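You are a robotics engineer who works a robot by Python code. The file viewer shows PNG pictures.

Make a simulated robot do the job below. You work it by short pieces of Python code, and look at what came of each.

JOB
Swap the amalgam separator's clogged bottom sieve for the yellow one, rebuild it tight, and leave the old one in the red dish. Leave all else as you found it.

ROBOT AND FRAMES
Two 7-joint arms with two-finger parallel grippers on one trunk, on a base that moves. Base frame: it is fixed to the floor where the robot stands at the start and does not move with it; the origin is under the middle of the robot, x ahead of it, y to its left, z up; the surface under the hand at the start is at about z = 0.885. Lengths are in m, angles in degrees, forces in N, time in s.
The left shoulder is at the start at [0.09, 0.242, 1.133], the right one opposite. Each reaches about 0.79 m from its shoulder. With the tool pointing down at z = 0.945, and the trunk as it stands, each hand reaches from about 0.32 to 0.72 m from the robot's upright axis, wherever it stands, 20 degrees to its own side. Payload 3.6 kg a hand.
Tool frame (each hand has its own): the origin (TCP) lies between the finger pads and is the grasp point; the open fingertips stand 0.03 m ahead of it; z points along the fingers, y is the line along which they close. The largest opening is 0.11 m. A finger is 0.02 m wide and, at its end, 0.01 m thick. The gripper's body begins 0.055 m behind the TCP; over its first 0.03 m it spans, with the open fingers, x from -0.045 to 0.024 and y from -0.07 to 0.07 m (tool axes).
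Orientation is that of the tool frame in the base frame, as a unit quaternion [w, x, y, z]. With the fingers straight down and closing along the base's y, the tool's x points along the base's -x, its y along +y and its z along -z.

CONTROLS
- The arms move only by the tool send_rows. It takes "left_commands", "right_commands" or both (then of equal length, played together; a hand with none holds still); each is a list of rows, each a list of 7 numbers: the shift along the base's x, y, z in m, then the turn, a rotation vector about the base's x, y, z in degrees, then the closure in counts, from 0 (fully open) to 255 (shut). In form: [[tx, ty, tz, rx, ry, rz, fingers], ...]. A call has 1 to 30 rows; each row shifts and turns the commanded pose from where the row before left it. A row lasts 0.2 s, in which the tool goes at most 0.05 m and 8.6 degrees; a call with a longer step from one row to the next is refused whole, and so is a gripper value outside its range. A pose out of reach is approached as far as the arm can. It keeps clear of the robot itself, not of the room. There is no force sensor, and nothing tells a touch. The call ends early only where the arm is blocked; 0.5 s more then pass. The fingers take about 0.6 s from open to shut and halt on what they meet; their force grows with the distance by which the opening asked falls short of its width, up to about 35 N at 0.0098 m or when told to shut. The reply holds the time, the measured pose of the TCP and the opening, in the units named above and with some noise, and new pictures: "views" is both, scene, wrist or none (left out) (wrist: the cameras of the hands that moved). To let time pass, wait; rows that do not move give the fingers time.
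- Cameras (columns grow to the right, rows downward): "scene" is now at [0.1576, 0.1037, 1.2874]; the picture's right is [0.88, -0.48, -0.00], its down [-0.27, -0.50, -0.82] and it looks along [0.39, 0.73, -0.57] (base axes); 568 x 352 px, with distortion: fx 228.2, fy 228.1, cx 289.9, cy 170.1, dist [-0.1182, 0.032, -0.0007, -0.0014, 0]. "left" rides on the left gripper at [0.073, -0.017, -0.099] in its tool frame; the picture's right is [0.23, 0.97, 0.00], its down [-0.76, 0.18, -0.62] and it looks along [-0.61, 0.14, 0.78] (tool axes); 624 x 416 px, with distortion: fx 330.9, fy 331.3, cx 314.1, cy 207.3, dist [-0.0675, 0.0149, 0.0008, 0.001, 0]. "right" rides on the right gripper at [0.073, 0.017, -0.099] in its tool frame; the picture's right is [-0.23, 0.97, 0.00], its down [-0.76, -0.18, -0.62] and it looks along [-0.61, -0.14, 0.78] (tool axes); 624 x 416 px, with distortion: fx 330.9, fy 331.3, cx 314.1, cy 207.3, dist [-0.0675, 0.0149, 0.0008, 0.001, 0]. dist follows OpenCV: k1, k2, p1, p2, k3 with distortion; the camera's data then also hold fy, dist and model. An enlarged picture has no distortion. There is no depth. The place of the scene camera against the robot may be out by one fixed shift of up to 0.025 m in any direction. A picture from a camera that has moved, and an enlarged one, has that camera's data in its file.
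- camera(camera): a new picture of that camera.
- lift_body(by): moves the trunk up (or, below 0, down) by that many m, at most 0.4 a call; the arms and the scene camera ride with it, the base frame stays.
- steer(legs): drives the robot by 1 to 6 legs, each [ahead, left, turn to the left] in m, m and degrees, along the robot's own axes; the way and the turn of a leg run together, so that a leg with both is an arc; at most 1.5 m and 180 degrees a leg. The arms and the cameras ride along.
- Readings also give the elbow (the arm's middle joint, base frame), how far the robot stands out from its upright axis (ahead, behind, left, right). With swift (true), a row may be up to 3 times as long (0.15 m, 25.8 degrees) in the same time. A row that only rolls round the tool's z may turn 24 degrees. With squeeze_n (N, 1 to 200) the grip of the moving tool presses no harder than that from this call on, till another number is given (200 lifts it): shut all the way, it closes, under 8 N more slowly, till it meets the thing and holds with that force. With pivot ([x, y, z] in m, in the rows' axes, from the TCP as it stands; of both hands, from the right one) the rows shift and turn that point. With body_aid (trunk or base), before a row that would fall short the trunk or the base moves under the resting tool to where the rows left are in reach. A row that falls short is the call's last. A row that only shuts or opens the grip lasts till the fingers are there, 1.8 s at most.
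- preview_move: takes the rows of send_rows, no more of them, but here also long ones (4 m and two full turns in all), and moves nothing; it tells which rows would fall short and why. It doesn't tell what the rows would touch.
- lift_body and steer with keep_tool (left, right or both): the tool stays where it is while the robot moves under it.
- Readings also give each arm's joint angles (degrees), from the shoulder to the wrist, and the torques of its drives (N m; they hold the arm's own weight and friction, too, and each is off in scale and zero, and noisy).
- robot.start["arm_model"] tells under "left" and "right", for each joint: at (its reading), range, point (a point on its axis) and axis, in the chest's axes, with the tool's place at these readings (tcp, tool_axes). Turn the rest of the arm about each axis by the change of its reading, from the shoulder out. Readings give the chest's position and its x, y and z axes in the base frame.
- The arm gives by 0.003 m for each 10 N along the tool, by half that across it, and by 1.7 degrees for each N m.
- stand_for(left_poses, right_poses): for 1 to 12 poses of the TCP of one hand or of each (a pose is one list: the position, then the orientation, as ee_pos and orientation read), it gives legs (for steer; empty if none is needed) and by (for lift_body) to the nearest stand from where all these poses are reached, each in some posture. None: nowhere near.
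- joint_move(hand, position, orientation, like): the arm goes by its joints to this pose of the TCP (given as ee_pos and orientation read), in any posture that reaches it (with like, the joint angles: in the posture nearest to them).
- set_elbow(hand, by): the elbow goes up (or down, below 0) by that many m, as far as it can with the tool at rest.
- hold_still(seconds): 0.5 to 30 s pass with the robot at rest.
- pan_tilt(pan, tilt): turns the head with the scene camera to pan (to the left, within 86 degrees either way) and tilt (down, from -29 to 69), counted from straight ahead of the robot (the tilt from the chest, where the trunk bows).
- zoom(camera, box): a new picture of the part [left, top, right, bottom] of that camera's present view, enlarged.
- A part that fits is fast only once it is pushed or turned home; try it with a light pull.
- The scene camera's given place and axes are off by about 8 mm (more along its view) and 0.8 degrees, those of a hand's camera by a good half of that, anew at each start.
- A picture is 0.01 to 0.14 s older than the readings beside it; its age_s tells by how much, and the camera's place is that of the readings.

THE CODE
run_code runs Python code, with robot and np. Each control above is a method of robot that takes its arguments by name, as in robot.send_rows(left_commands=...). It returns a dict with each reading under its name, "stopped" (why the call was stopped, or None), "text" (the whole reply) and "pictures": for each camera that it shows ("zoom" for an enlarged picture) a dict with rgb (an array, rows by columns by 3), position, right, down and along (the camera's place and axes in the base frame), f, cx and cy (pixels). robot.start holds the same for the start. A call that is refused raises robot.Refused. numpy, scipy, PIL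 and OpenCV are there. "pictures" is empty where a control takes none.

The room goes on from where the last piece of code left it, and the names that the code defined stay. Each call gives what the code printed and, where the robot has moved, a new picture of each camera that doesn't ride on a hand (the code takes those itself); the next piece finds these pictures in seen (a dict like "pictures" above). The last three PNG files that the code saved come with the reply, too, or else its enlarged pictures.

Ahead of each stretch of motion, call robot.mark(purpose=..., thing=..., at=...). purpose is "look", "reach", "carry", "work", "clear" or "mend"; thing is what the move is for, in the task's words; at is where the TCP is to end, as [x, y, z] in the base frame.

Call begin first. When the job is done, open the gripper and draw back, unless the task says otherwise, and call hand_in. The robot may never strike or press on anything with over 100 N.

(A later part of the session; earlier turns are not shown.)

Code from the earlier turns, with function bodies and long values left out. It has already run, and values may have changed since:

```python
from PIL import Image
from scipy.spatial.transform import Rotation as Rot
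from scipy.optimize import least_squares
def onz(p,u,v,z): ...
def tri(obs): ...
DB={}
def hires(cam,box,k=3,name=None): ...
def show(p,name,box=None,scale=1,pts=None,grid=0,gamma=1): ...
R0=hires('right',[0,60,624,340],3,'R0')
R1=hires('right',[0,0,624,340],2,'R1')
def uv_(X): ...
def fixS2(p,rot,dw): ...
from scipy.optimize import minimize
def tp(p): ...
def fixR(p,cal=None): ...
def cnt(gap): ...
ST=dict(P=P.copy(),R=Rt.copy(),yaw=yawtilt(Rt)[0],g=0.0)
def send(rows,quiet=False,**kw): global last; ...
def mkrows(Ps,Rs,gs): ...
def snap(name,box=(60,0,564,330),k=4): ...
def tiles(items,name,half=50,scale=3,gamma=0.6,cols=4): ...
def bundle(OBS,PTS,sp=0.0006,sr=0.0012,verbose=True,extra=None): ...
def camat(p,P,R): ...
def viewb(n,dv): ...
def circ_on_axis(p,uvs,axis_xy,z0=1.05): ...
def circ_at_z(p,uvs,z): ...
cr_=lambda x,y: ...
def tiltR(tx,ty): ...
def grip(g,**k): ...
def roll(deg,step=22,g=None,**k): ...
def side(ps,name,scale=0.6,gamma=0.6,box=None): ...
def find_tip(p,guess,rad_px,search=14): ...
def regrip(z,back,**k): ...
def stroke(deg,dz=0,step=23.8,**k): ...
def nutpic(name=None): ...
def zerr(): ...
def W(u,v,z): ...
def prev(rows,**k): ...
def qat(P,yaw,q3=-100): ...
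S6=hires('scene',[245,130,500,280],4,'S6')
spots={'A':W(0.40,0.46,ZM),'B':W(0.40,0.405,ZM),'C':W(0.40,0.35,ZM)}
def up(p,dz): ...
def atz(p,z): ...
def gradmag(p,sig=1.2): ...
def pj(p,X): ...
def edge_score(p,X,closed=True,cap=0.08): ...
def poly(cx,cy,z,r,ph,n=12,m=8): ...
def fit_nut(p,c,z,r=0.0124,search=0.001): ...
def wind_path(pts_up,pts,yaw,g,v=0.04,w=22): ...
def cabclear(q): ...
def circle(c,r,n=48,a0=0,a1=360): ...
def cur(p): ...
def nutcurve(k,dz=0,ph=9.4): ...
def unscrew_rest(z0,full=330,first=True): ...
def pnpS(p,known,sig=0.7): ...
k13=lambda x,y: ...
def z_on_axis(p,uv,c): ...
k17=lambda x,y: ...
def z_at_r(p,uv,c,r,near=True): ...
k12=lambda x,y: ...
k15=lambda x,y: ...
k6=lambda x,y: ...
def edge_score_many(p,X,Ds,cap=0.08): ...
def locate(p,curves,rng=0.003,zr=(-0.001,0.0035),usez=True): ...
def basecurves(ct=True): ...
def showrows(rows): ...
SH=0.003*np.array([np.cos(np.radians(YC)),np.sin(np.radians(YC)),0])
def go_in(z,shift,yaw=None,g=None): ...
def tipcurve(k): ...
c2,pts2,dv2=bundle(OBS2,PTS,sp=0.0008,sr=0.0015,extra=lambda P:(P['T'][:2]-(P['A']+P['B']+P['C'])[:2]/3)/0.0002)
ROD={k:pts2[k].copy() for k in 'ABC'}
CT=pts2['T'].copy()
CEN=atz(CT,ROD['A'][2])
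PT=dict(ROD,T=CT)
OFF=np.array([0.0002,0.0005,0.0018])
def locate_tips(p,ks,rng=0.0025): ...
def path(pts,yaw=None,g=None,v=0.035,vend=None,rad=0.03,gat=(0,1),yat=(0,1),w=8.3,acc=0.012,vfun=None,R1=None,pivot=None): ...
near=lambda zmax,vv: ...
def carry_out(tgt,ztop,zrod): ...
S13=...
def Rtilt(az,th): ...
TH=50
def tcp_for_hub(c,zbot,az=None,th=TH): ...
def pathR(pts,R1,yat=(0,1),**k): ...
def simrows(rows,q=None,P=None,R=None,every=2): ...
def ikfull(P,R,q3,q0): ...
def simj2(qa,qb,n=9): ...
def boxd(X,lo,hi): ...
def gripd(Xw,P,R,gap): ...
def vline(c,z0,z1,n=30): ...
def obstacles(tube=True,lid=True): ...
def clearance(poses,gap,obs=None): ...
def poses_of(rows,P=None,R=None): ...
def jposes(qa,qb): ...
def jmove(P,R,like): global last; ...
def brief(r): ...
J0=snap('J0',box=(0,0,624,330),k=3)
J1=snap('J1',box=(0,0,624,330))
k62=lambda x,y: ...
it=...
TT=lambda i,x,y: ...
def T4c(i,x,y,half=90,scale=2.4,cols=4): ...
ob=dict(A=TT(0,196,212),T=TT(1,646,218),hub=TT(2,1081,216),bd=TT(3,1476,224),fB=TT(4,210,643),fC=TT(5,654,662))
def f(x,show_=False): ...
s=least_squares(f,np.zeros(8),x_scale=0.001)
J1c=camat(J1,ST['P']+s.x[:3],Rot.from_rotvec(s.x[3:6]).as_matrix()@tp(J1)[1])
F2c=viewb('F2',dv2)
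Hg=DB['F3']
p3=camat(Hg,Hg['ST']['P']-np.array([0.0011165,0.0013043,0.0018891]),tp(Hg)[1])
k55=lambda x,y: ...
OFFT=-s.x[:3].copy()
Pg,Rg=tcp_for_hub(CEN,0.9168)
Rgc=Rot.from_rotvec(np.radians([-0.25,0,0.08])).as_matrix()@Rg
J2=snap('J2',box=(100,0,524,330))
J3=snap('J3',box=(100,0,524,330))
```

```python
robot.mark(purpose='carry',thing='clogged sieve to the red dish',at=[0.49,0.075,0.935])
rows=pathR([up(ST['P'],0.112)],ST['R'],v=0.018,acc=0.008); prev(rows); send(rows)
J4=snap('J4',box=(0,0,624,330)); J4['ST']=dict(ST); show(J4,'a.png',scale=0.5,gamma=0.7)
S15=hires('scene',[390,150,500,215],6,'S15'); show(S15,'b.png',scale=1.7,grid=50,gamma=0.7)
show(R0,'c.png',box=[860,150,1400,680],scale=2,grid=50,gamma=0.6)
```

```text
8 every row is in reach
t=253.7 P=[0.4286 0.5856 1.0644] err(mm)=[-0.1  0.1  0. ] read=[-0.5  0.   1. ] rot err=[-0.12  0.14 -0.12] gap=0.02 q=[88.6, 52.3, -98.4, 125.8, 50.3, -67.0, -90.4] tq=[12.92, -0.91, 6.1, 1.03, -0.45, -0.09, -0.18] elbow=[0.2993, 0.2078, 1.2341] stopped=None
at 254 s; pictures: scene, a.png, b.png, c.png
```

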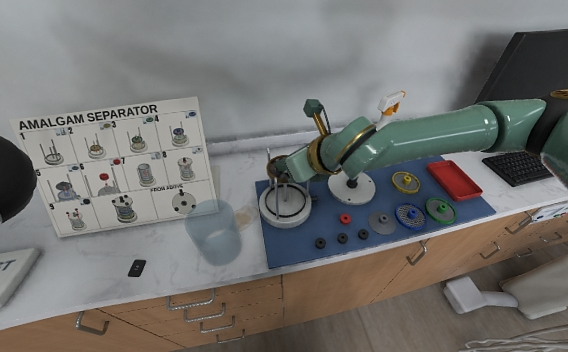

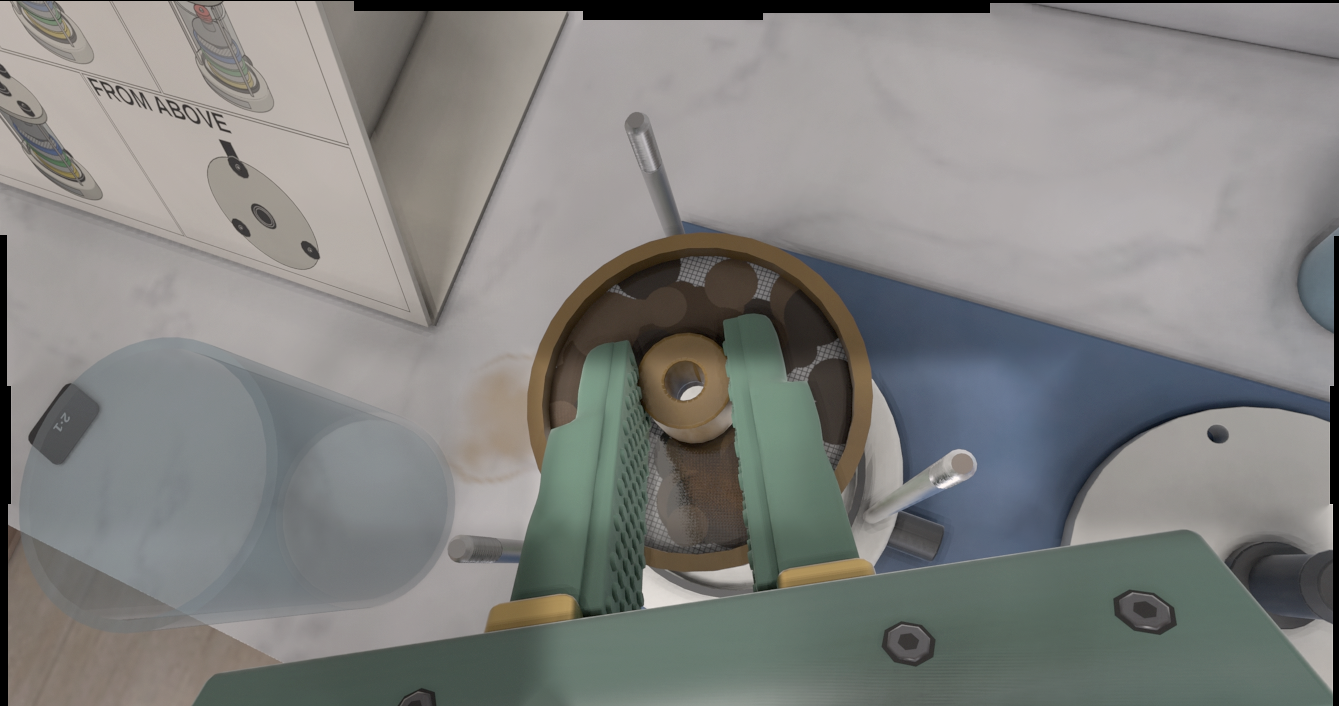

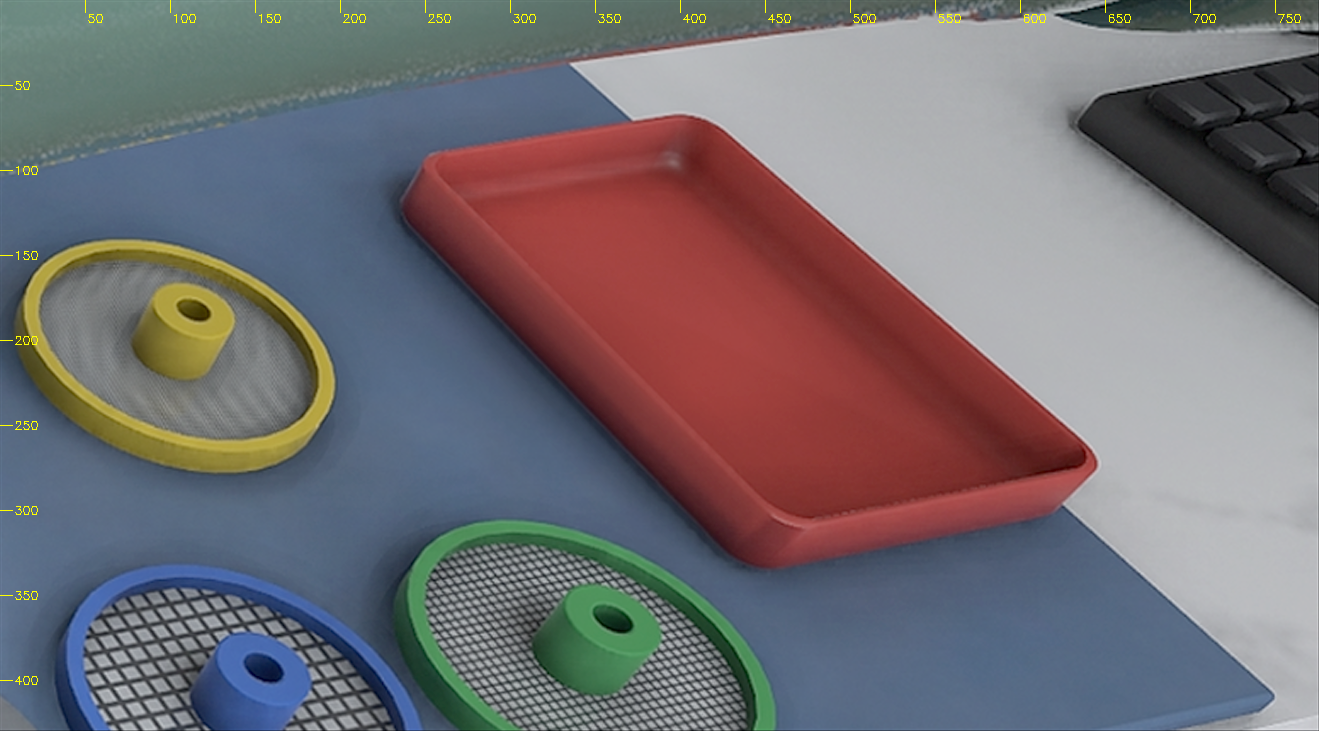

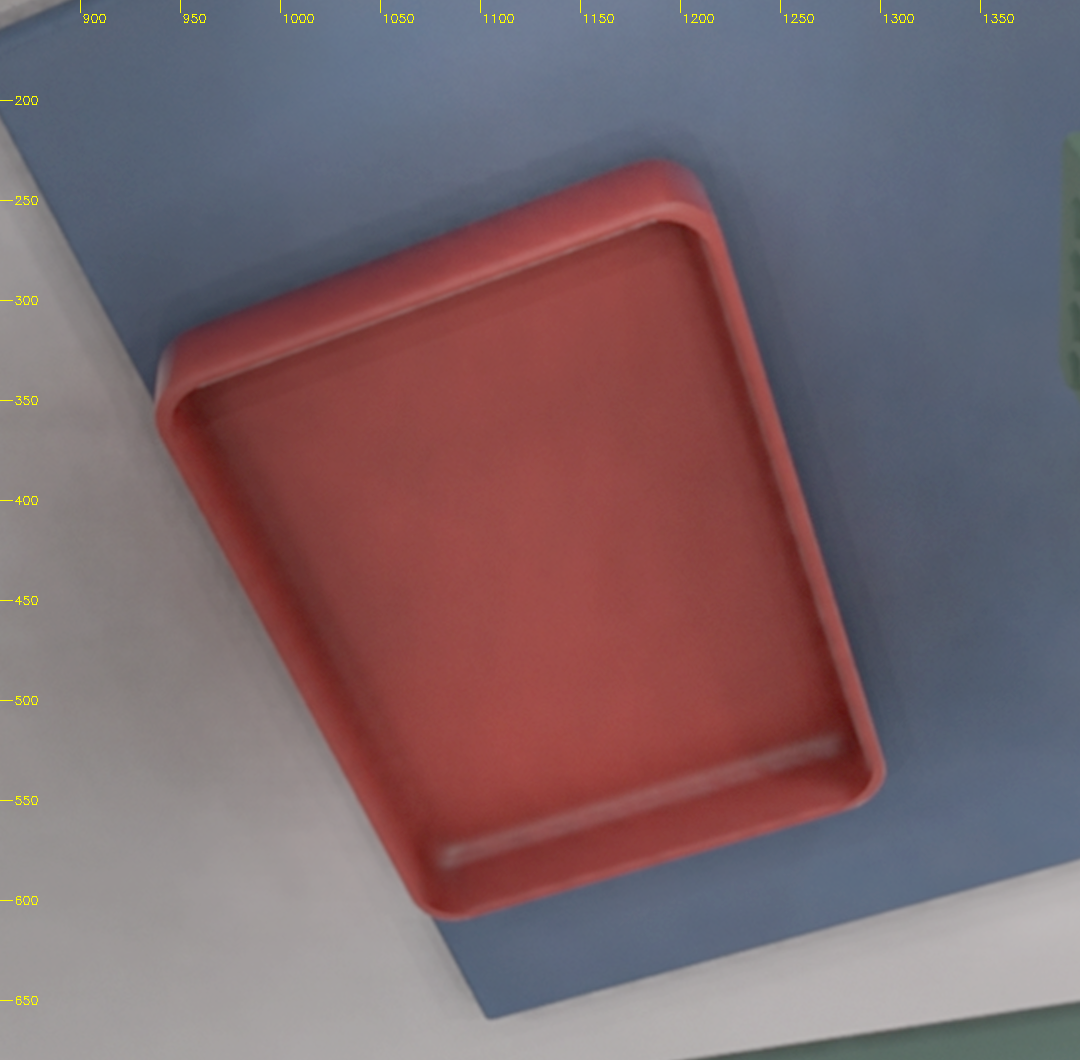

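```python
R0c=fixR(R0); R1c=fixR(R1)
k2=lambda x,y:(860+x/2,150+y/2)
def linez(p,a,b,z): return uv_(onz(p,*a,z)),uv_(onz(p,*b,z))
for z in(0.908,0.913):
    print(z,'left inner',linez(R0c,k2(716,280),k2(852,720),z),'right inner',linez(R0c,k2(190,445),k2(405,870),z),'near',linez(R0c,k2(230,376),k2(630,230),z),'far',linez(R0c,k2(500,900),k2(820,806),z))
print('corner tri',[ (uv_(X),np.round(e,4)) for X,e in [tri([(R0c,*k2(884,775)),(R1c,824,353)]),tri([(R0c,*k2(155,415)),(R1c,641,248)])]])
print('mat corner',uv_(onz(R0c,*k2(489,1019),0.8925)),uv_(onz(R1c,727,431,0.8925)))
k13=lambda x,y:np.array([x,y])/1.3
S13c,_=pnpS(S13,[(ROD['C'],k13(128,113)),(ROD['A'],k13(166,268)),(ROD['B'],k13(349,155)),(CT,k13(215,241)),(atz(spots['A'],0.906),k13(402,610)),(atz(spots['C'],0.906),k13(633,566)),(atz(spots['baffle'],0.9145),k13(744,485)),(atz(spots['blue']-SH,0.9145),k13(909,456)),(atz(spots['green']-SH,0.9145),k13(1086,432))])
print('yellow',uv_(onz(S13c,*k13(873,273),0.9145)),onz(S13c,*k13(873,273),0.9145),onz(cur(J0) if False else camat(J0,J0['ST']['P'],tp(J0)[1]),1040/.6,362/.6,0.9145))
S6c=fixS2(S6,_[:3],_[3:])
for q in [(993,196),(1135,174),(1339,350),(1172,387)]: print(uv_(onz(S6c,*k13(*q),0.912)), )
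print('foot',uv_(onz(S6c,*k13(1165,405),0.8925)),uv_(onz(S6c,*k13(1320,378),0.8925)),uv_(onz(S6c,*k13(981,215),0.8925)))
def toolcam(p): return camat(p,np.zeros(3),np.eye(3))
def sieve_curves(c,n,rims=(0.042,0.038),hub=0.0108,dz=-0.0125):
    """circles of a sieve whose hub top centre is c and whose up axis is n"""
    n=n/np.linalg.norm(n); a=np.cross(n,[0,1,0.]); a/=np.linalg.norm(a); b=np.cross(n,a); t=np.linspace(0,2*np.pi,72,endpoint=False)
    ring=lambda r,h,m=1:c+n*h+r*(np.outer(np.cos(t[::m]),a)+np.outer(np.sin(t[::m]),b))
    return [ring(hub,0,2),ring(0.0045,0,3)]+[ring(r,dz) for r in rims]
def fit_sieve(p,c0,n0,fixn=False,**k):
    n0=n0/np.linalg.norm(n0); a=np.cross(n0,[0,1,0.]); a/=np.linalg.norm(a); b=np.cross(n0,a)
    mk=lambda x:(c0+x[:3]/1000,n0+(np.radians(x[3])*a+np.radians(x[4])*b)*(0 if fixn else 1))
    g=np.arange(-0.003,0.0031,0.0004); Ds=np.array([[i,j,l] for i in g for j in g for l in g]); sc=np.mean([edge_score_many(p,X,Ds) for X in sieve_curves(c0,n0,**k)],0)
    best=None
    for i in np.argsort(-sc)[:5]:
        x0=np.r_[Ds[i]*1000,0,0]
        s=minimize(lambda x:-np.mean([edge_score(p,X) for X in sieve_curves(*mk(x),**k)]),x0,method='Nelder-Mead',options=dict(initial_simplex=x0+np.vstack([np.zeros(5),np.diag([.3,.3,.3,.7,.7])]),xatol=0.01,fatol=1e-6,maxfev=1500))
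        if best is None or s.fun<best.fun: best=s
    c,n=mk(best.x); return c,n/np.linalg.norm(n),-best.fun
c0=Rg.T@(atz(CEN,0.938)-Pg); n0=Rg.T@np.array([0,0,1.]); print('nominal',c0,n0)
ims=[]
for p in (J3,J4):
    q=toolcam(p); c,n,s=fit_sieve(q,c0,n0); print(c,n,np.degrees(Rg@n)[:2],s); u,v=pj(q,c)[0]
    ims.append(show(q,None,box=[u-360,v-340,u+420,v+420],scale=1.1,gamma=0.7,pts=pj(q,np.vstack(sieve_curves(c,n)))))
Image.fromarray(np.hstack([i[:830,:850] for i in ims])).save('a.png')
```

```text
0.908 left inner (array([0.454, 0.033, 0.908]), array([0.563, 0.033, 0.908])) right inner (array([ 0.45 , -0.065,  0.908]), array([ 0.569, -0.067,  0.908])) near (array([ 0.44 , -0.052,  0.908]), array([0.439, 0.022, 0.908])) far (array([ 0.586, -0.051,  0.908]), array([0.585, 0.021, 0.908]))
0.913 left inner (array([0.451, 0.033, 0.913]), array([0.559, 0.033, 0.913])) right inner (array([ 0.447, -0.063,  0.913]), array([ 0.564, -0.065,  0.913])) near (array([ 0.437, -0.051,  0.913]), array([0.437, 0.022, 0.913])) far (array([ 0.581, -0.049,  0.913]), array([0.58 , 0.021, 0.913]))
corner tri [(array([0.58 , 0.035, 0.909]), array([0.0004, 0.0004])), (array([ 0.428, -0.06 ,  0.932]), array([0., 0.]))]
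mat corner [ 0.64  -0.071  0.892] [ 0.643 -0.07   0.892]
pnp [ 0.5093 -0.6798 -0.8406] [  1.3177  21.9276 -10.9705] [ 0.4 -2.1 -0.4  0.1 -0.2  0.6  0.7  0.7  0.2  0.8  0.9  0.2 -0.8  0.6 -1.1 -0.6  0.3 -0.4]
yellow [0.54  0.143 0.914] [0.5093 0.2281 0.9145] [0.5094 0.228  0.9145]
[0.586 0.032 0.912]
[ 0.586 -0.067  0.912]
[ 0.441 -0.068  0.912]
[0.437 0.038 0.912]
foot [0.439 0.028 0.892] [ 0.438 -0.068  0.892] [0.589 0.028 0.893]
nominal [ 0.0012 -0.      0.0225] [ 0.766   0.     -0.6428]
[ 0.0001 -0.0002  0.0239] [ 0.765   0.0003 -0.644 ] [-0.0623 -0.0706] 0.20056697418835315
[ 0.0001 -0.0002  0.024 ] [ 0.7626  0.0028 -0.6469] [-0.1339 -0.3159] 0.2419403845043599
at 254 s; pictures: a.png
```

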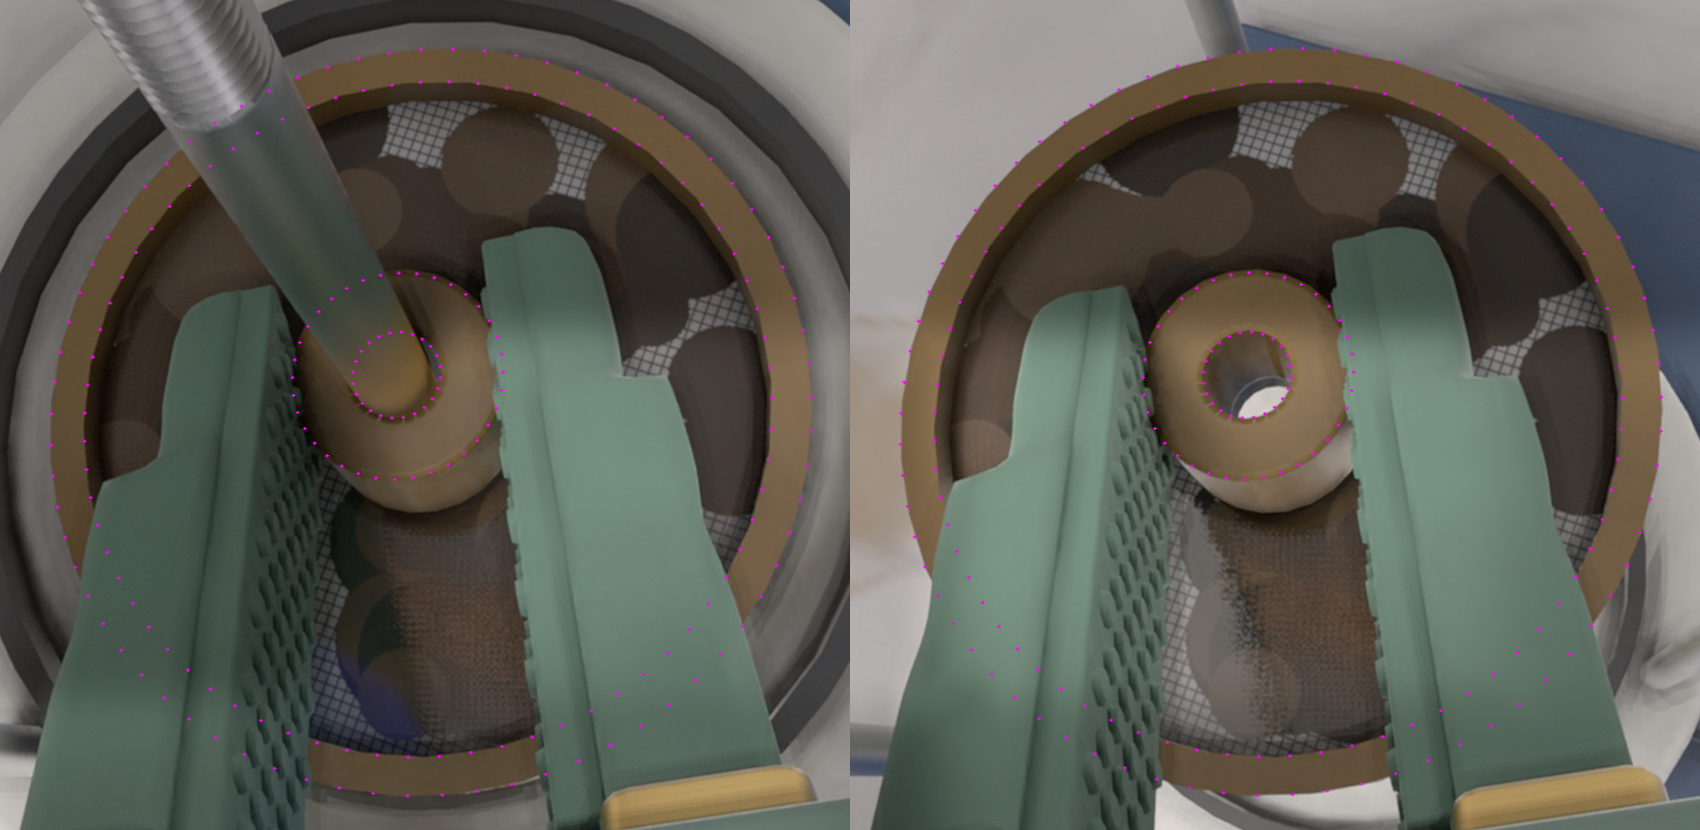

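```python
def path_pt(pts,R1,ct,yat=(0,1),**k):
    """path of the point ct (tool frame) through pts while turning to R1"""
    keep=dict(ST); R0_=ST['R'].copy(); X0=ST['P']+R0_@ct; ST['P']=X0
    try: rows=np.array(pathR(pts,R1,yat=yat,**k))
    finally: ST.update(keep)
    Xs=X0+np.cumsum(rows[:,:3],0); Rs=[];R=R0_
    for w in rows: R=Rot.from_rotvec(np.radians(w[3:6])).as_matrix()@R; Rs.append(R)
    return mkrows([X-R@ct for X,R in zip(Xs,Rs)],Rs,rows[:,6])
cb=c-n*0.0213   # sieve's bottom centre in the tool frame
print(cb, ST['P']+ST['R']@cb)
DISH=W(0.505,-0.016,0.895); Rd=Rtilt(-25,TH)
X0=ST['P']+ST['R']@cb
rows=path_pt([atz(X0,1.078),W(0.535,0.40,1.076),W(0.535,0.15,1.03),atz(DISH,0.975),atz(DISH,0.922)],Rd,cb,yat=(0.15,0.8),v=0.04,rad=0.03); prev(rows)
_=simrows(rows,every=2); print(clearance(poses_of(rows),0.02))
print(np.round([np.r_[uv_(P+R@cb),np.linalg.norm((P+R@cb-ROD['B'])[:2])] for P,R in poses_of(rows)[1:16:2]],3).T)
```

```text
[-0.0161 -0.0003  0.0377] [0.4428 0.5974 1.0277]
20 every row is in reach
0 tip [0.537 0.52  1.057] wrist [0.392 0.435 1.199] q [ 91.  52. -99. 126.  52. -67. -91.]
2 tip [0.538 0.491 1.095] wrist [0.393 0.407 1.237] q [  99.   59. -100.  129.   60.  -65.  -96.]
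4 tip [0.539 0.414 1.093] wrist [0.381 0.356 1.235] q [ 101.   69. -103.  132.   59.  -67.  -93.]
6 tip [0.539 0.338 1.082] wrist [0.374 0.308 1.224] q [ 101.   79. -106.  133.   56.  -67.  -91.]
8 tip [0.539 0.263 1.068] wrist [0.371 0.261 1.21 ] q [ 101.   87. -107.  131.   53.  -66.  -90.]
10 tip [0.539 0.187 1.054] wrist [0.373 0.215 1.196] q [ 100.   93. -109.  126.   51.  -64.  -89.]
12 tip [0.533 0.113 1.036] wrist [0.374 0.169 1.177] q [  99.   97. -111.  120.   47.  -62.  -87.]
14 tip [0.519 0.041 1.012] wrist [0.373 0.124 1.153] q [  97.   99. -113.  113.   44.  -59.  -82.]
16 tip [ 0.509 -0.014  0.985] wrist [0.37  0.081 1.126] q [  94.   99. -115.  105.   39.  -52.  -80.]
18 tip [ 0.509 -0.019  0.948] wrist [0.369 0.076 1.09 ] q [  90.   96. -119.  100.   31.  -47.  -71.]
19 tip [ 0.509 -0.019  0.939] wrist [0.369 0.076 1.081] q [  89.   94. -119.   99.   29.  -46.  -69.]
{'A': (0.0231, 'finger', 0), 'B': (0.0208, 'finger', 0), 'C': (0.0428, 'finger', 0), 'T': (0.0226, 'finger', 0), 'bottle': (0.1104, 'finger', 22), 'cup': (0.1689, 'finger', 18), 'base': (0.1333, 'finger', 0), 'tube': (0.1264, 'finger', 0), 'lid': (0.1226, 'finger', 17)}
[[0.534 0.534 0.534 0.534 0.535 0.535 0.535 0.535]
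 [0.518 0.517 0.489 0.451 0.413 0.375 0.338 0.3  ]
 [1.04  1.063 1.078 1.077 1.076 1.071 1.065 1.058]
 [0.059 0.058 0.031 0.008 0.046 0.083 0.121 0.158]]
at 254 s; pictures: scene
```

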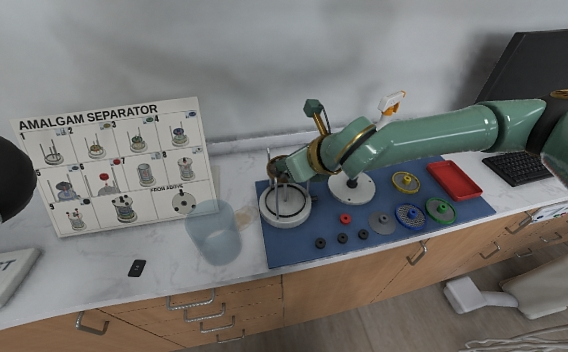

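```python
send(rows)
K1=snap('K1',box=(60,0,564,330),k=3); K1['ST']=dict(ST); p=cur(K1)
rect=np.array([W(u,v,0.909) for u in np.linspace(0.439,0.585,20) for v in(-0.065,0.033)]+[W(u,v,0.909) for v in np.linspace(-0.065,0.033,14) for u in(0.439,0.585)])
show(p,'a.png',scale=0.9,gamma=0.7,pts=pj(p,np.vstack([rect,circle(DISH,0.042)])))
S16=hires('scene',[390,140,510,225],5,'S16'); show(S16,'b.png',scale=1.5,gamma=0.7)
```

```text
t=258.1 P=[0.4835 0.0735 0.9594] err(mm)=[-0.5  0.1  0.8] read=[-0.5  0.2  0.6] rot err=[ 0.26  0.13 -0.06] gap=0.02 q=[79.6, 94.3, -110.9, 99.7, 28.3, -45.8, -67.5] tq=[5.34, 3.6, 5.56, -0.2, -0.27, -0.33, -0.25] elbow=[0.129, 0.0618, 1.2518] stopped=None
at 258 s; pictures: scene, a.png, b.png
```

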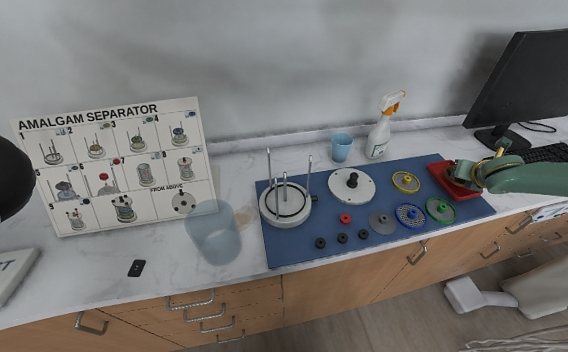

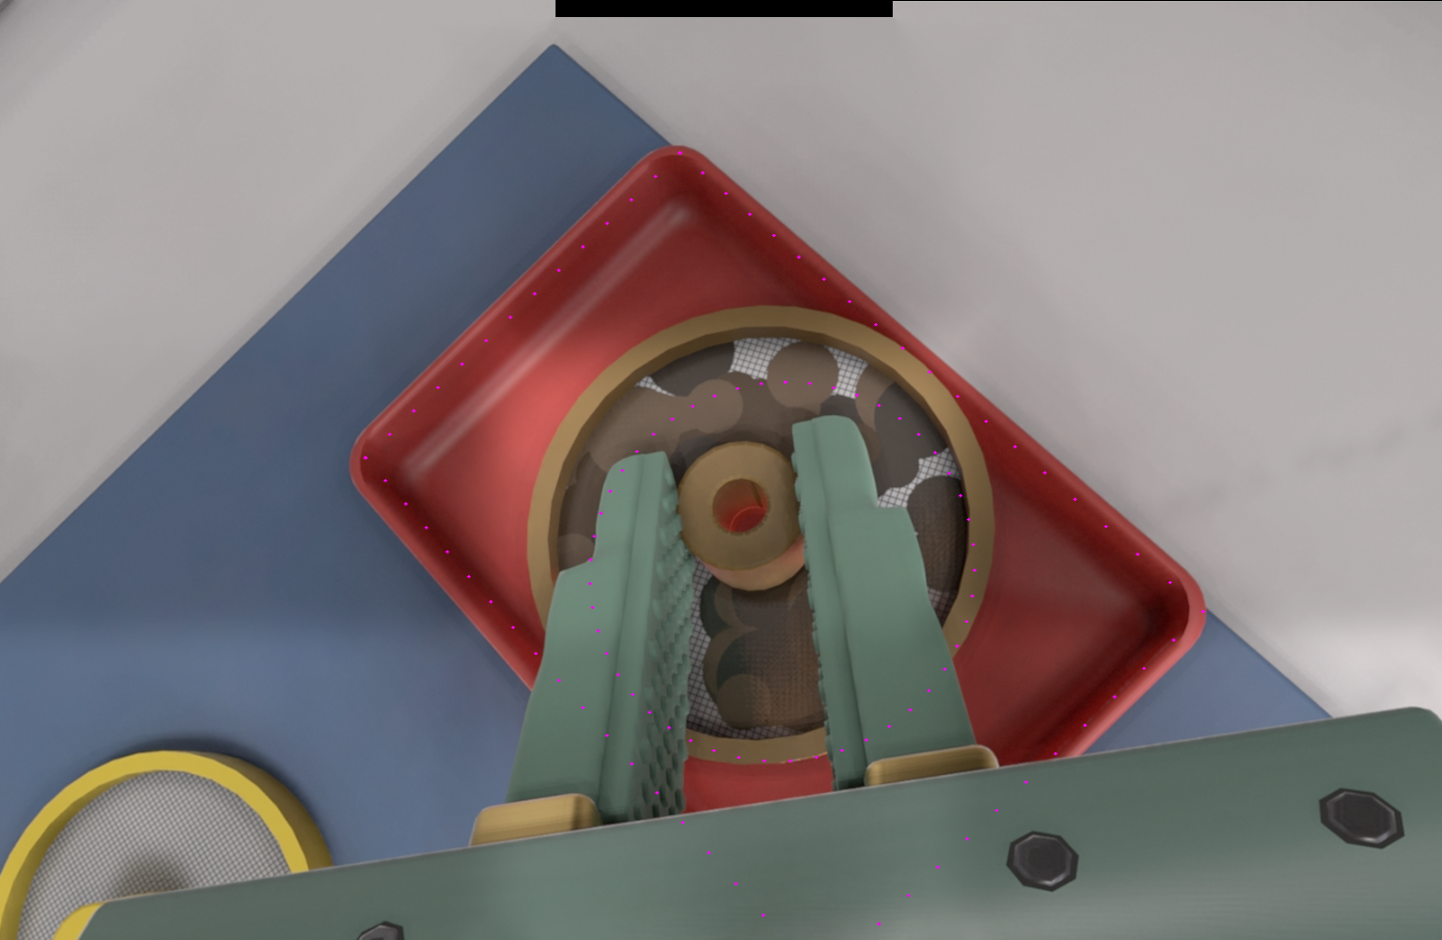

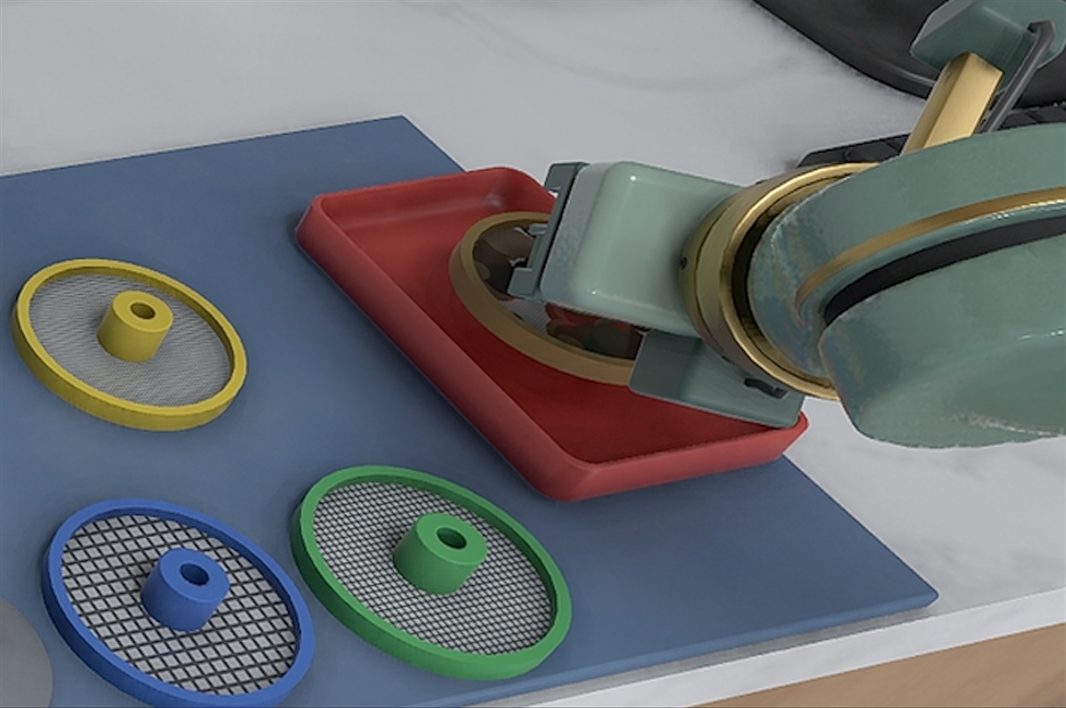

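```python
send(pathR([up(ST['P'],-0.0265)],ST['R'],v=0.012,acc=0.008,vend=0.002)); print(zerr())
K2=snap('K2',box=(60,0,564,330),k=3); K2['ST']=dict(ST)
if zerr()<1.3:
    send([[0,0,-0.002,0,0,0,255]]); print(zerr())
K3=snap('K3',box=(60,0,564,330),k=3); K3['ST']=dict(ST); side([K2,K3],'a.png',scale=0.58,gamma=0.7)
```

```text
t=259.2 P=[0.4836 0.0729 0.933 ] err(mm)=[-0.4 -0.6  0.9] read=[-0.   0.1  0.2] rot err=[0.12 0.08 0.04] gap=0.02 q=[77.0, 91.1, -113.3, 96.5, 22.3, -44.2, -60.2] tq=[4.26, 3.23, 3.79, -0.19, -0.1, -0.19, -0.16] elbow=[0.1434, 0.0677, 1.2474] stopped=None
0.5435115314711414
t=259.6 P=[0.4823 0.0714 0.9318] err(mm)=[-1.7 -2.   1.7] read=[-0.   0.1  2. ] rot err=[ 0.06 -0.14 -0.07] gap=0.0199 q=[76.9, 91.0, -113.3, 96.3, 21.9, -44.1, -59.7] tq=[3.19, 2.84, 2.8, -0.61, 0.05, -0.17, -0.23] elbow=[0.144, 0.0657, 1.2448] stopped=None
1.8550155579752925
at 260 s; pictures: scene, a.png
```

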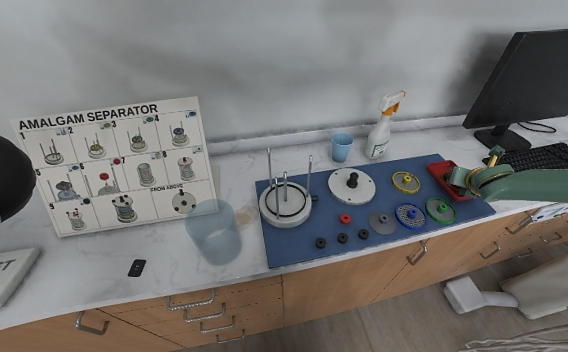

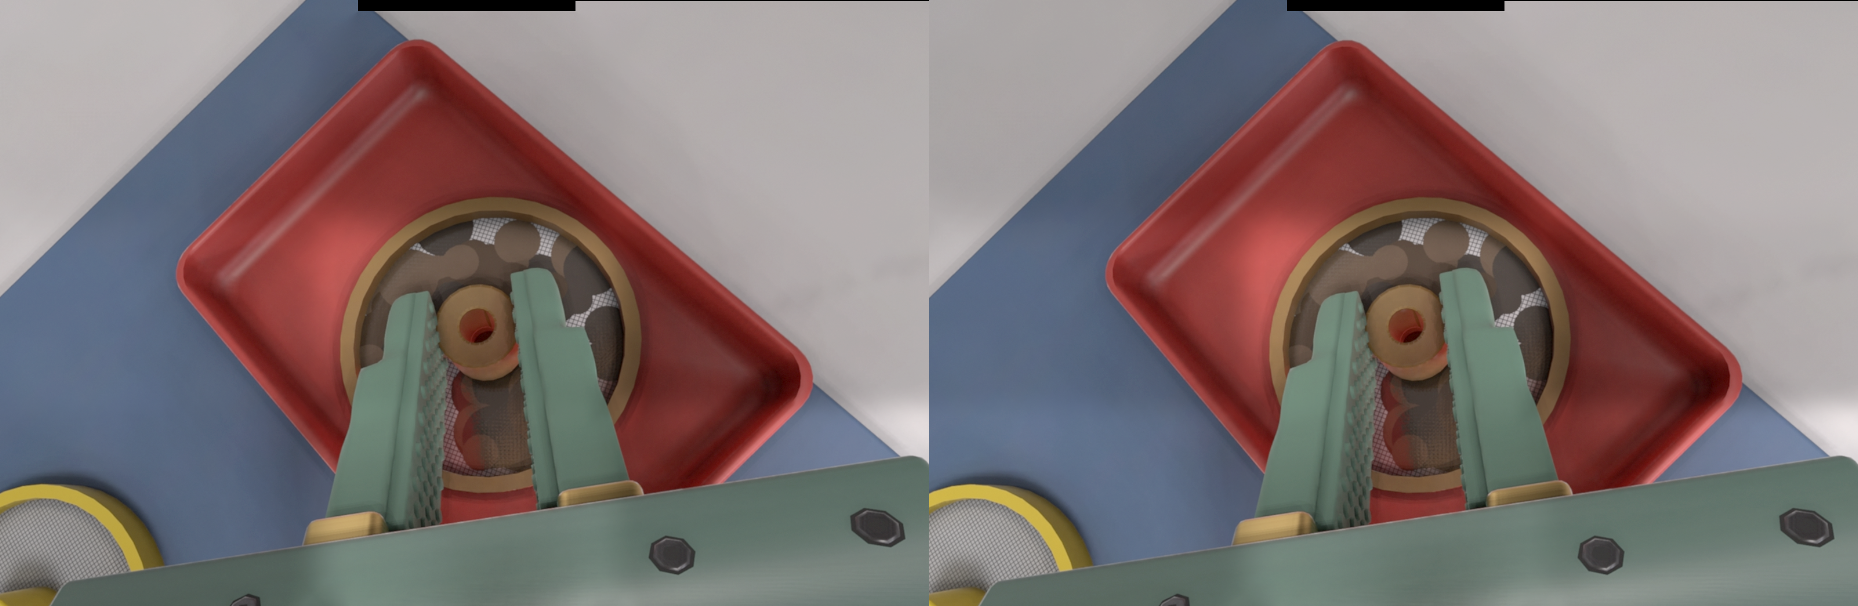

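```python
robot.mark(purpose='clear',thing='clogged sieve in the red dish',at=list(up(ST['P'],0.04)))
send([[0,0,0.0015,0,0,0,255],[0,0,0,0,0,0,cnt(0.036)]],quiet=True)
YEL=np.array([0.5093,0.228,0.8925]); Py,Ry=tcp_for_hub(YEL,0.8925,az=-10)
robot.mark(purpose='reach',thing='yellow sieve by its hub',at=list(Py))
prey=Py-Ry[:,2]*0.03+[0,0,0.008]
rows=pathR([up(ST['P'],0.055),up(prey,0.025),prey],Ry,yat=(0.2,0.85),v=0.04,rad=0.03); prev(rows)
print(np.round([uv_(P+R[:,2]*0.03) for P,R in poses_of(rows)[1::2]],3).T)
send(rows)
Y1=snap('Y1',box=(100,0,624,330)); Y1['ST']=dict(ST); q=toolcam(Y1)
c0=Ry.T@(atz(YEL,0.9138)-ST['P']); c,n,s=fit_sieve(q,c0,Ry.T@np.array([0,0,1.])); print(c0,c,np.degrees(Ry@n)[:2],s, 'world',ST['P']+tp(Y1)[1]@c)
show(q,'a.png',scale=0.7,gamma=0.7,pts=pj(q,np.vstack(sieve_curves(c,n))))
```

```text
9 every row is in reach
[[ 0.509  0.509  0.511  0.514  0.517  0.52   0.522  0.522  0.522]
 [-0.019 -0.018  0.011  0.051  0.088  0.119  0.143  0.149  0.149]
 [ 0.925  0.949  0.966  0.964  0.963  0.962  0.959  0.945  0.935]]
t=262.7 P=[0.4685 0.2345 0.9547] err(mm)=[-0.5 -0.6  0.2] read=[-2.3 -0.6  0.2] rot err=[-0.05  0.02  0.01] gap=0.0358 q=[79.4, 86.1, -112.2, 117.3, 24.3, -61.6, -59.7] tq=[6.5, 1.89, 4.8, 1.07, -0.37, -0.38, -0.21] elbow=[0.168, 0.0761, 1.24] stopped=None
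[-0.0049 -0.      0.0576] [-0.0043  0.      0.0586] [ 0.0444 -0.1342] 0.2458595616070738 world [0.5104 0.2278 0.9136]
at 263 s; pictures: scene, a.png
```

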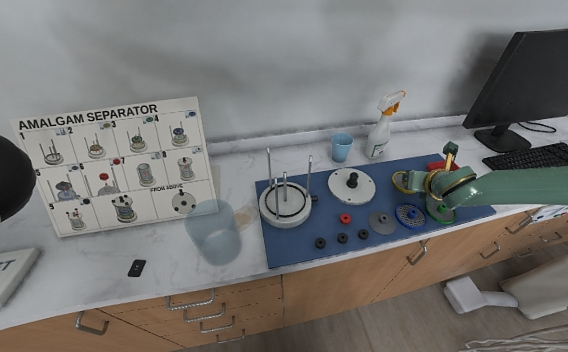

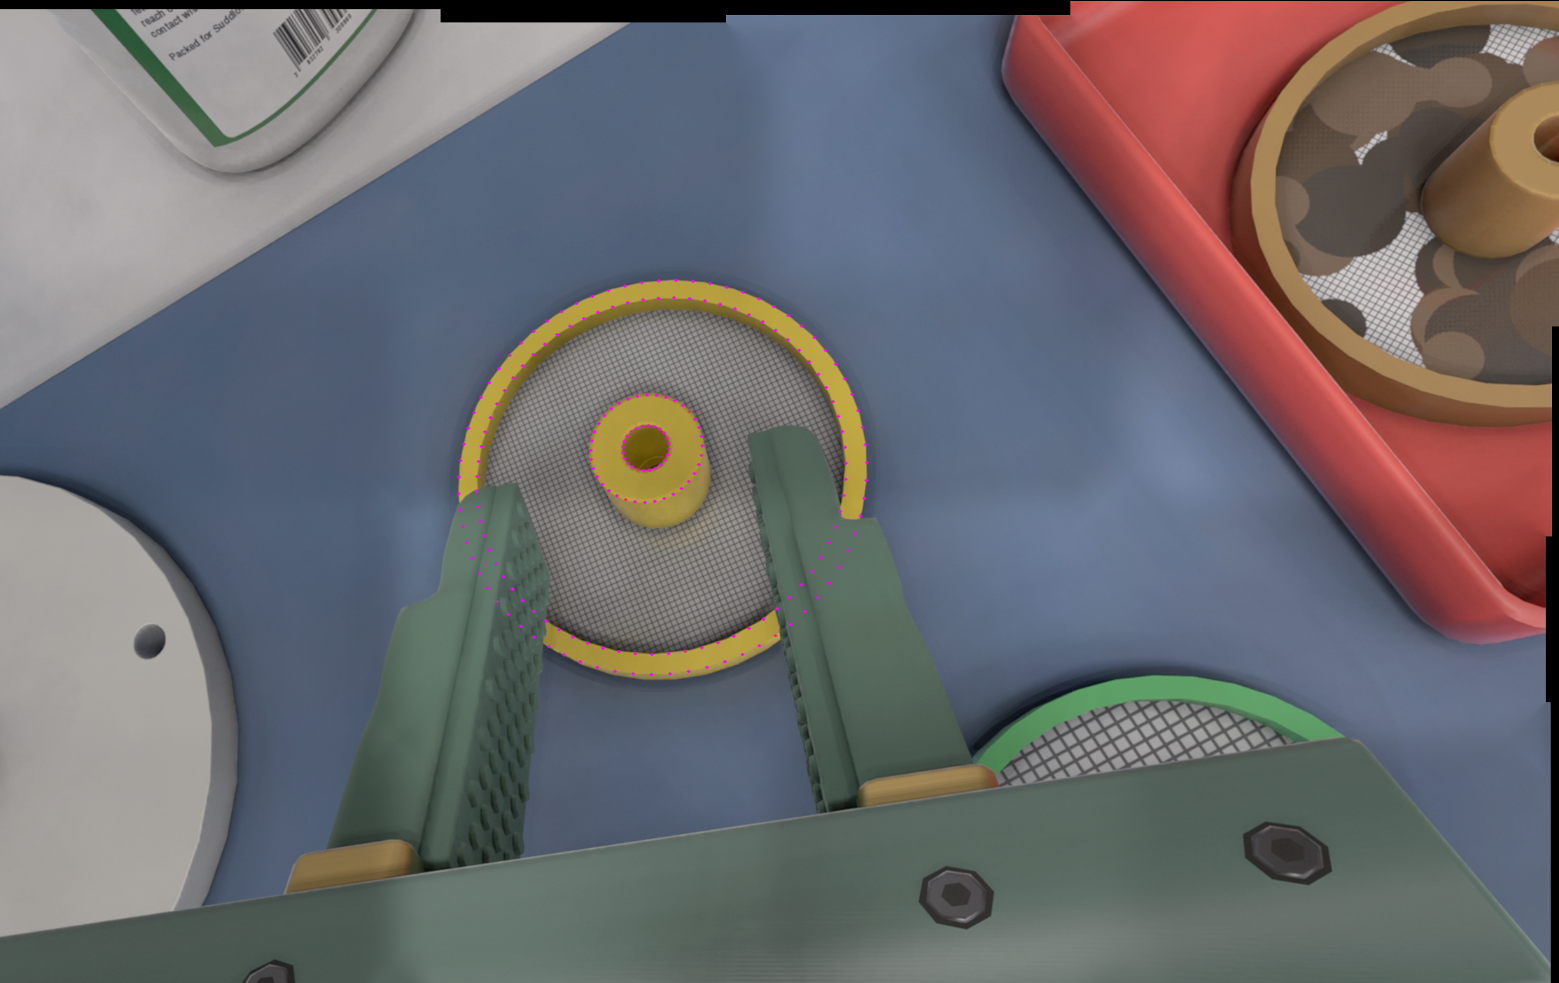

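```python
ctar=np.array([0.0008,0,0.0228])
send(pathR([ST['P']+tp(Y1)[1]@(c-ctar)],ST['R'],v=0.014,acc=0.008,g=cnt(0.034)),quiet=True); grip(255)
Y2=snap('Y2',box=(180,60,460,330)); q=toolcam(Y2); c,n,s=fit_sieve(q,ctar,Ry.T@np.array([0,0,1.])); print(c,n,np.degrees(Ry@n)[:2],s)
show(q,'b.png',scale=0.7,gamma=0.7,pts=pj(q,np.vstack(sieve_curves(c,n))))
cb=c-n*0.0213; X0=ST['P']+ST['R']@cb
robot.mark(purpose='carry',thing='yellow sieve onto the centre rod',at=list(Pg))
rows=path_pt([up(X0,0.07),W(0.537,0.36,1.078),atz(CEN+OFFT,1.08),atz(CEN+OFFT,1.031)],Rgc,cb,yat=(0.15,0.8),v=0.04,rad=0.025,vfun=near(1.07,0.018),vend=0.004); prev(rows)
print(np.round([np.r_[uv_(P+R@cb),np.linalg.norm((P+R@cb-ROD['B'])[:2])] for P,R in poses_of(rows)[1::2]],3).T); print(clearance(poses_of(rows),0.02))
```

```text
t=264.8 P=[0.4917 0.2309 0.9278] err(mm)=[-1.   0.   0.1] read=[-0.2  0.5  0.2] rot err=[-0.    0.28  0.05] gap=0.0204 q=[80.9, 80.6, -117.0, 108.7, 21.0, -56.4, -56.8] tq=[8.46, 1.97, 4.92, 0.54, -0.39, -0.37, -0.21] elbow=[0.1949, 0.0908, 1.2331] stopped=None
[ 0.0011 -0.0001  0.0228] [ 0.7657  0.0002 -0.6432] [-0.0305 -0.0071] 0.2449786861754808
17 every row is in reach
[[0.541 0.541 0.541 0.54  0.539 0.539 0.538 0.538 0.537 0.536 0.535 0.534 0.534 0.533 0.533 0.533 0.533]
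 [0.142 0.142 0.151 0.183 0.218 0.252 0.287 0.321 0.357 0.396 0.435 0.469 0.497 0.515 0.518 0.518 0.518]
 [0.905 0.93  0.963 0.984 1.003 1.021 1.039 1.058 1.074 1.078 1.079 1.079 1.08  1.07  1.053 1.038 1.031]
 [0.316 0.316 0.308 0.276 0.241 0.206 0.172 0.137 0.102 0.063 0.024 0.011 0.039 0.056 0.059 0.059 0.059]]
{'A': (0.0224, 'finger', 33), 'B': (0.02, 'finger', 33), 'C': (0.0429, 'finger', 32), 'T': (0.0185, 'finger', 33), 'bottle': (0.1032, 'finger', 6), 'cup': (0.1442, 'finger', 9), 'base': (0.1292, 'finger', 33), 'tube': (0.1251, 'finger', 33), 'lid': (0.0953, 'body', 0)}
at 265 s; pictures: scene, b.png
```

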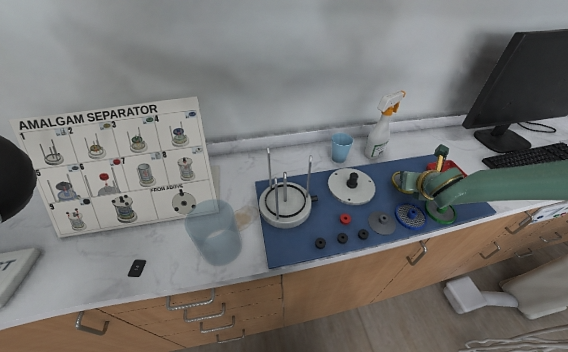

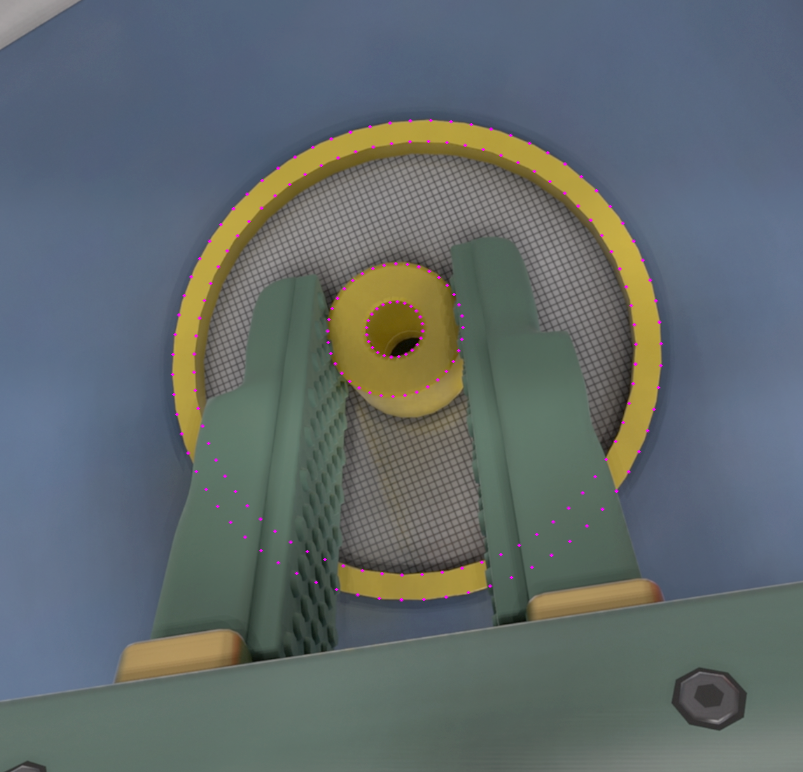

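```python
send(rows)
def tool_from_tips(pic,ks,rng=0.004,guess=None,rot=True):
    """true tool pose from the rod tips in a hand picture"""
    P0=ST['P']-(OFF if guess is None else guess); R0_=tp(pic)[1]; p=camat(pic,P0,R0_)
    d,s=locate(p,[tipcurve(k) for k in ks],rng=rng,zr=(-0.003,0.003))
    P1=P0-d
    if rot:
        f=lambda x:-np.mean([edge_score(camat(pic,P1+x[:3]/1000,Rot.from_rotvec([0,0,np.radians(x[3])]).as_matrix()@R0_),tipcurve(k)) for k in ks])+0.02*x[3]**2
        gradmag(pic); s2_=minimize(f,np.zeros(4),method='Nelder-Mead',options=dict(initial_simplex=np.vstack([np.zeros(4),np.diag([.15,.15,.2,.1])]),xatol=0.005,fatol=1e-6))
        return P1+s2_.x[:3]/1000,Rot.from_rotvec([0,0,np.radians(s2_.x[3])]).as_matrix()@R0_,-s2_.fun
    return P1,R0_,s
Y3=snap('Y3',box=(100,0,524,330)); Y3['ST']=dict(ST)
P1,R1_,s=tool_from_tips(Y3,'ABC',guess=OFFT); print('true-cmd',(P1-ST['P'])*1000,s)
q=toolcam(Y3); c,n,s=fit_sieve(q,c,n); cb=c-n*0.0213; Xb=P1+R1_@cb; print('bottom-rod (mm)',(Xb-CT)*1000,'tilt',np.degrees(R1_@n)[:2],s)
p=camat(Y3,P1,R1_); show(p,'a.png',scale=0.8,gamma=0.7,pts=np.vstack([pj(q,np.vstack(sieve_curves(c,n))),pj(p,np.vstack([tipcurve(k)[::3] for k in 'ABCT']))]))
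# the same measure for the old sieve just after it came off the rod
keep=dict(ST); ST.update(J4['ST']); P4,R4,s4=tool_from_tips(J4,'ABC',guess=OFFT); ST.update(keep)
c4,n4,_=fit_sieve(toolcam(J4),np.array([0.0001,-0.0002,0.024]),n); print('old sieve: bottom-rod',(P4+R4@(c4-n4*0.0213)-CT)*1000,np.degrees(R4@n4)[:2],s4)
```

```text
t=268.7 P=[0.4291 0.585  1.0667] err(mm)=[ 0.4 -0.4  0.6] read=[-0.9 -0.2 -0.8] rot err=[ 0.05 -0.04 -0.23] gap=0.0204 q=[91.9, 51.8, -102.6, 125.7, 48.9, -65.5, -88.1] tq=[12.76, -0.24, 5.74, 0.75, -0.39, -0.07, -0.22] elbow=[0.3081, 0.21, 1.2479] stopped=None
true-cmd [-1.8871 -0.8832 -0.4939] 0.22079392548455168
bottom-rod (mm) [ 0.6832 -0.2439 10.547 ] tilt [-0.2119  0.0851] 0.24718731389655746
old sieve: bottom-rod [ 0.4446 -0.0751  7.7532] [0.0129 0.059 ] 0.22381052903709034
at 269 s; pictures: scene, a.png
```

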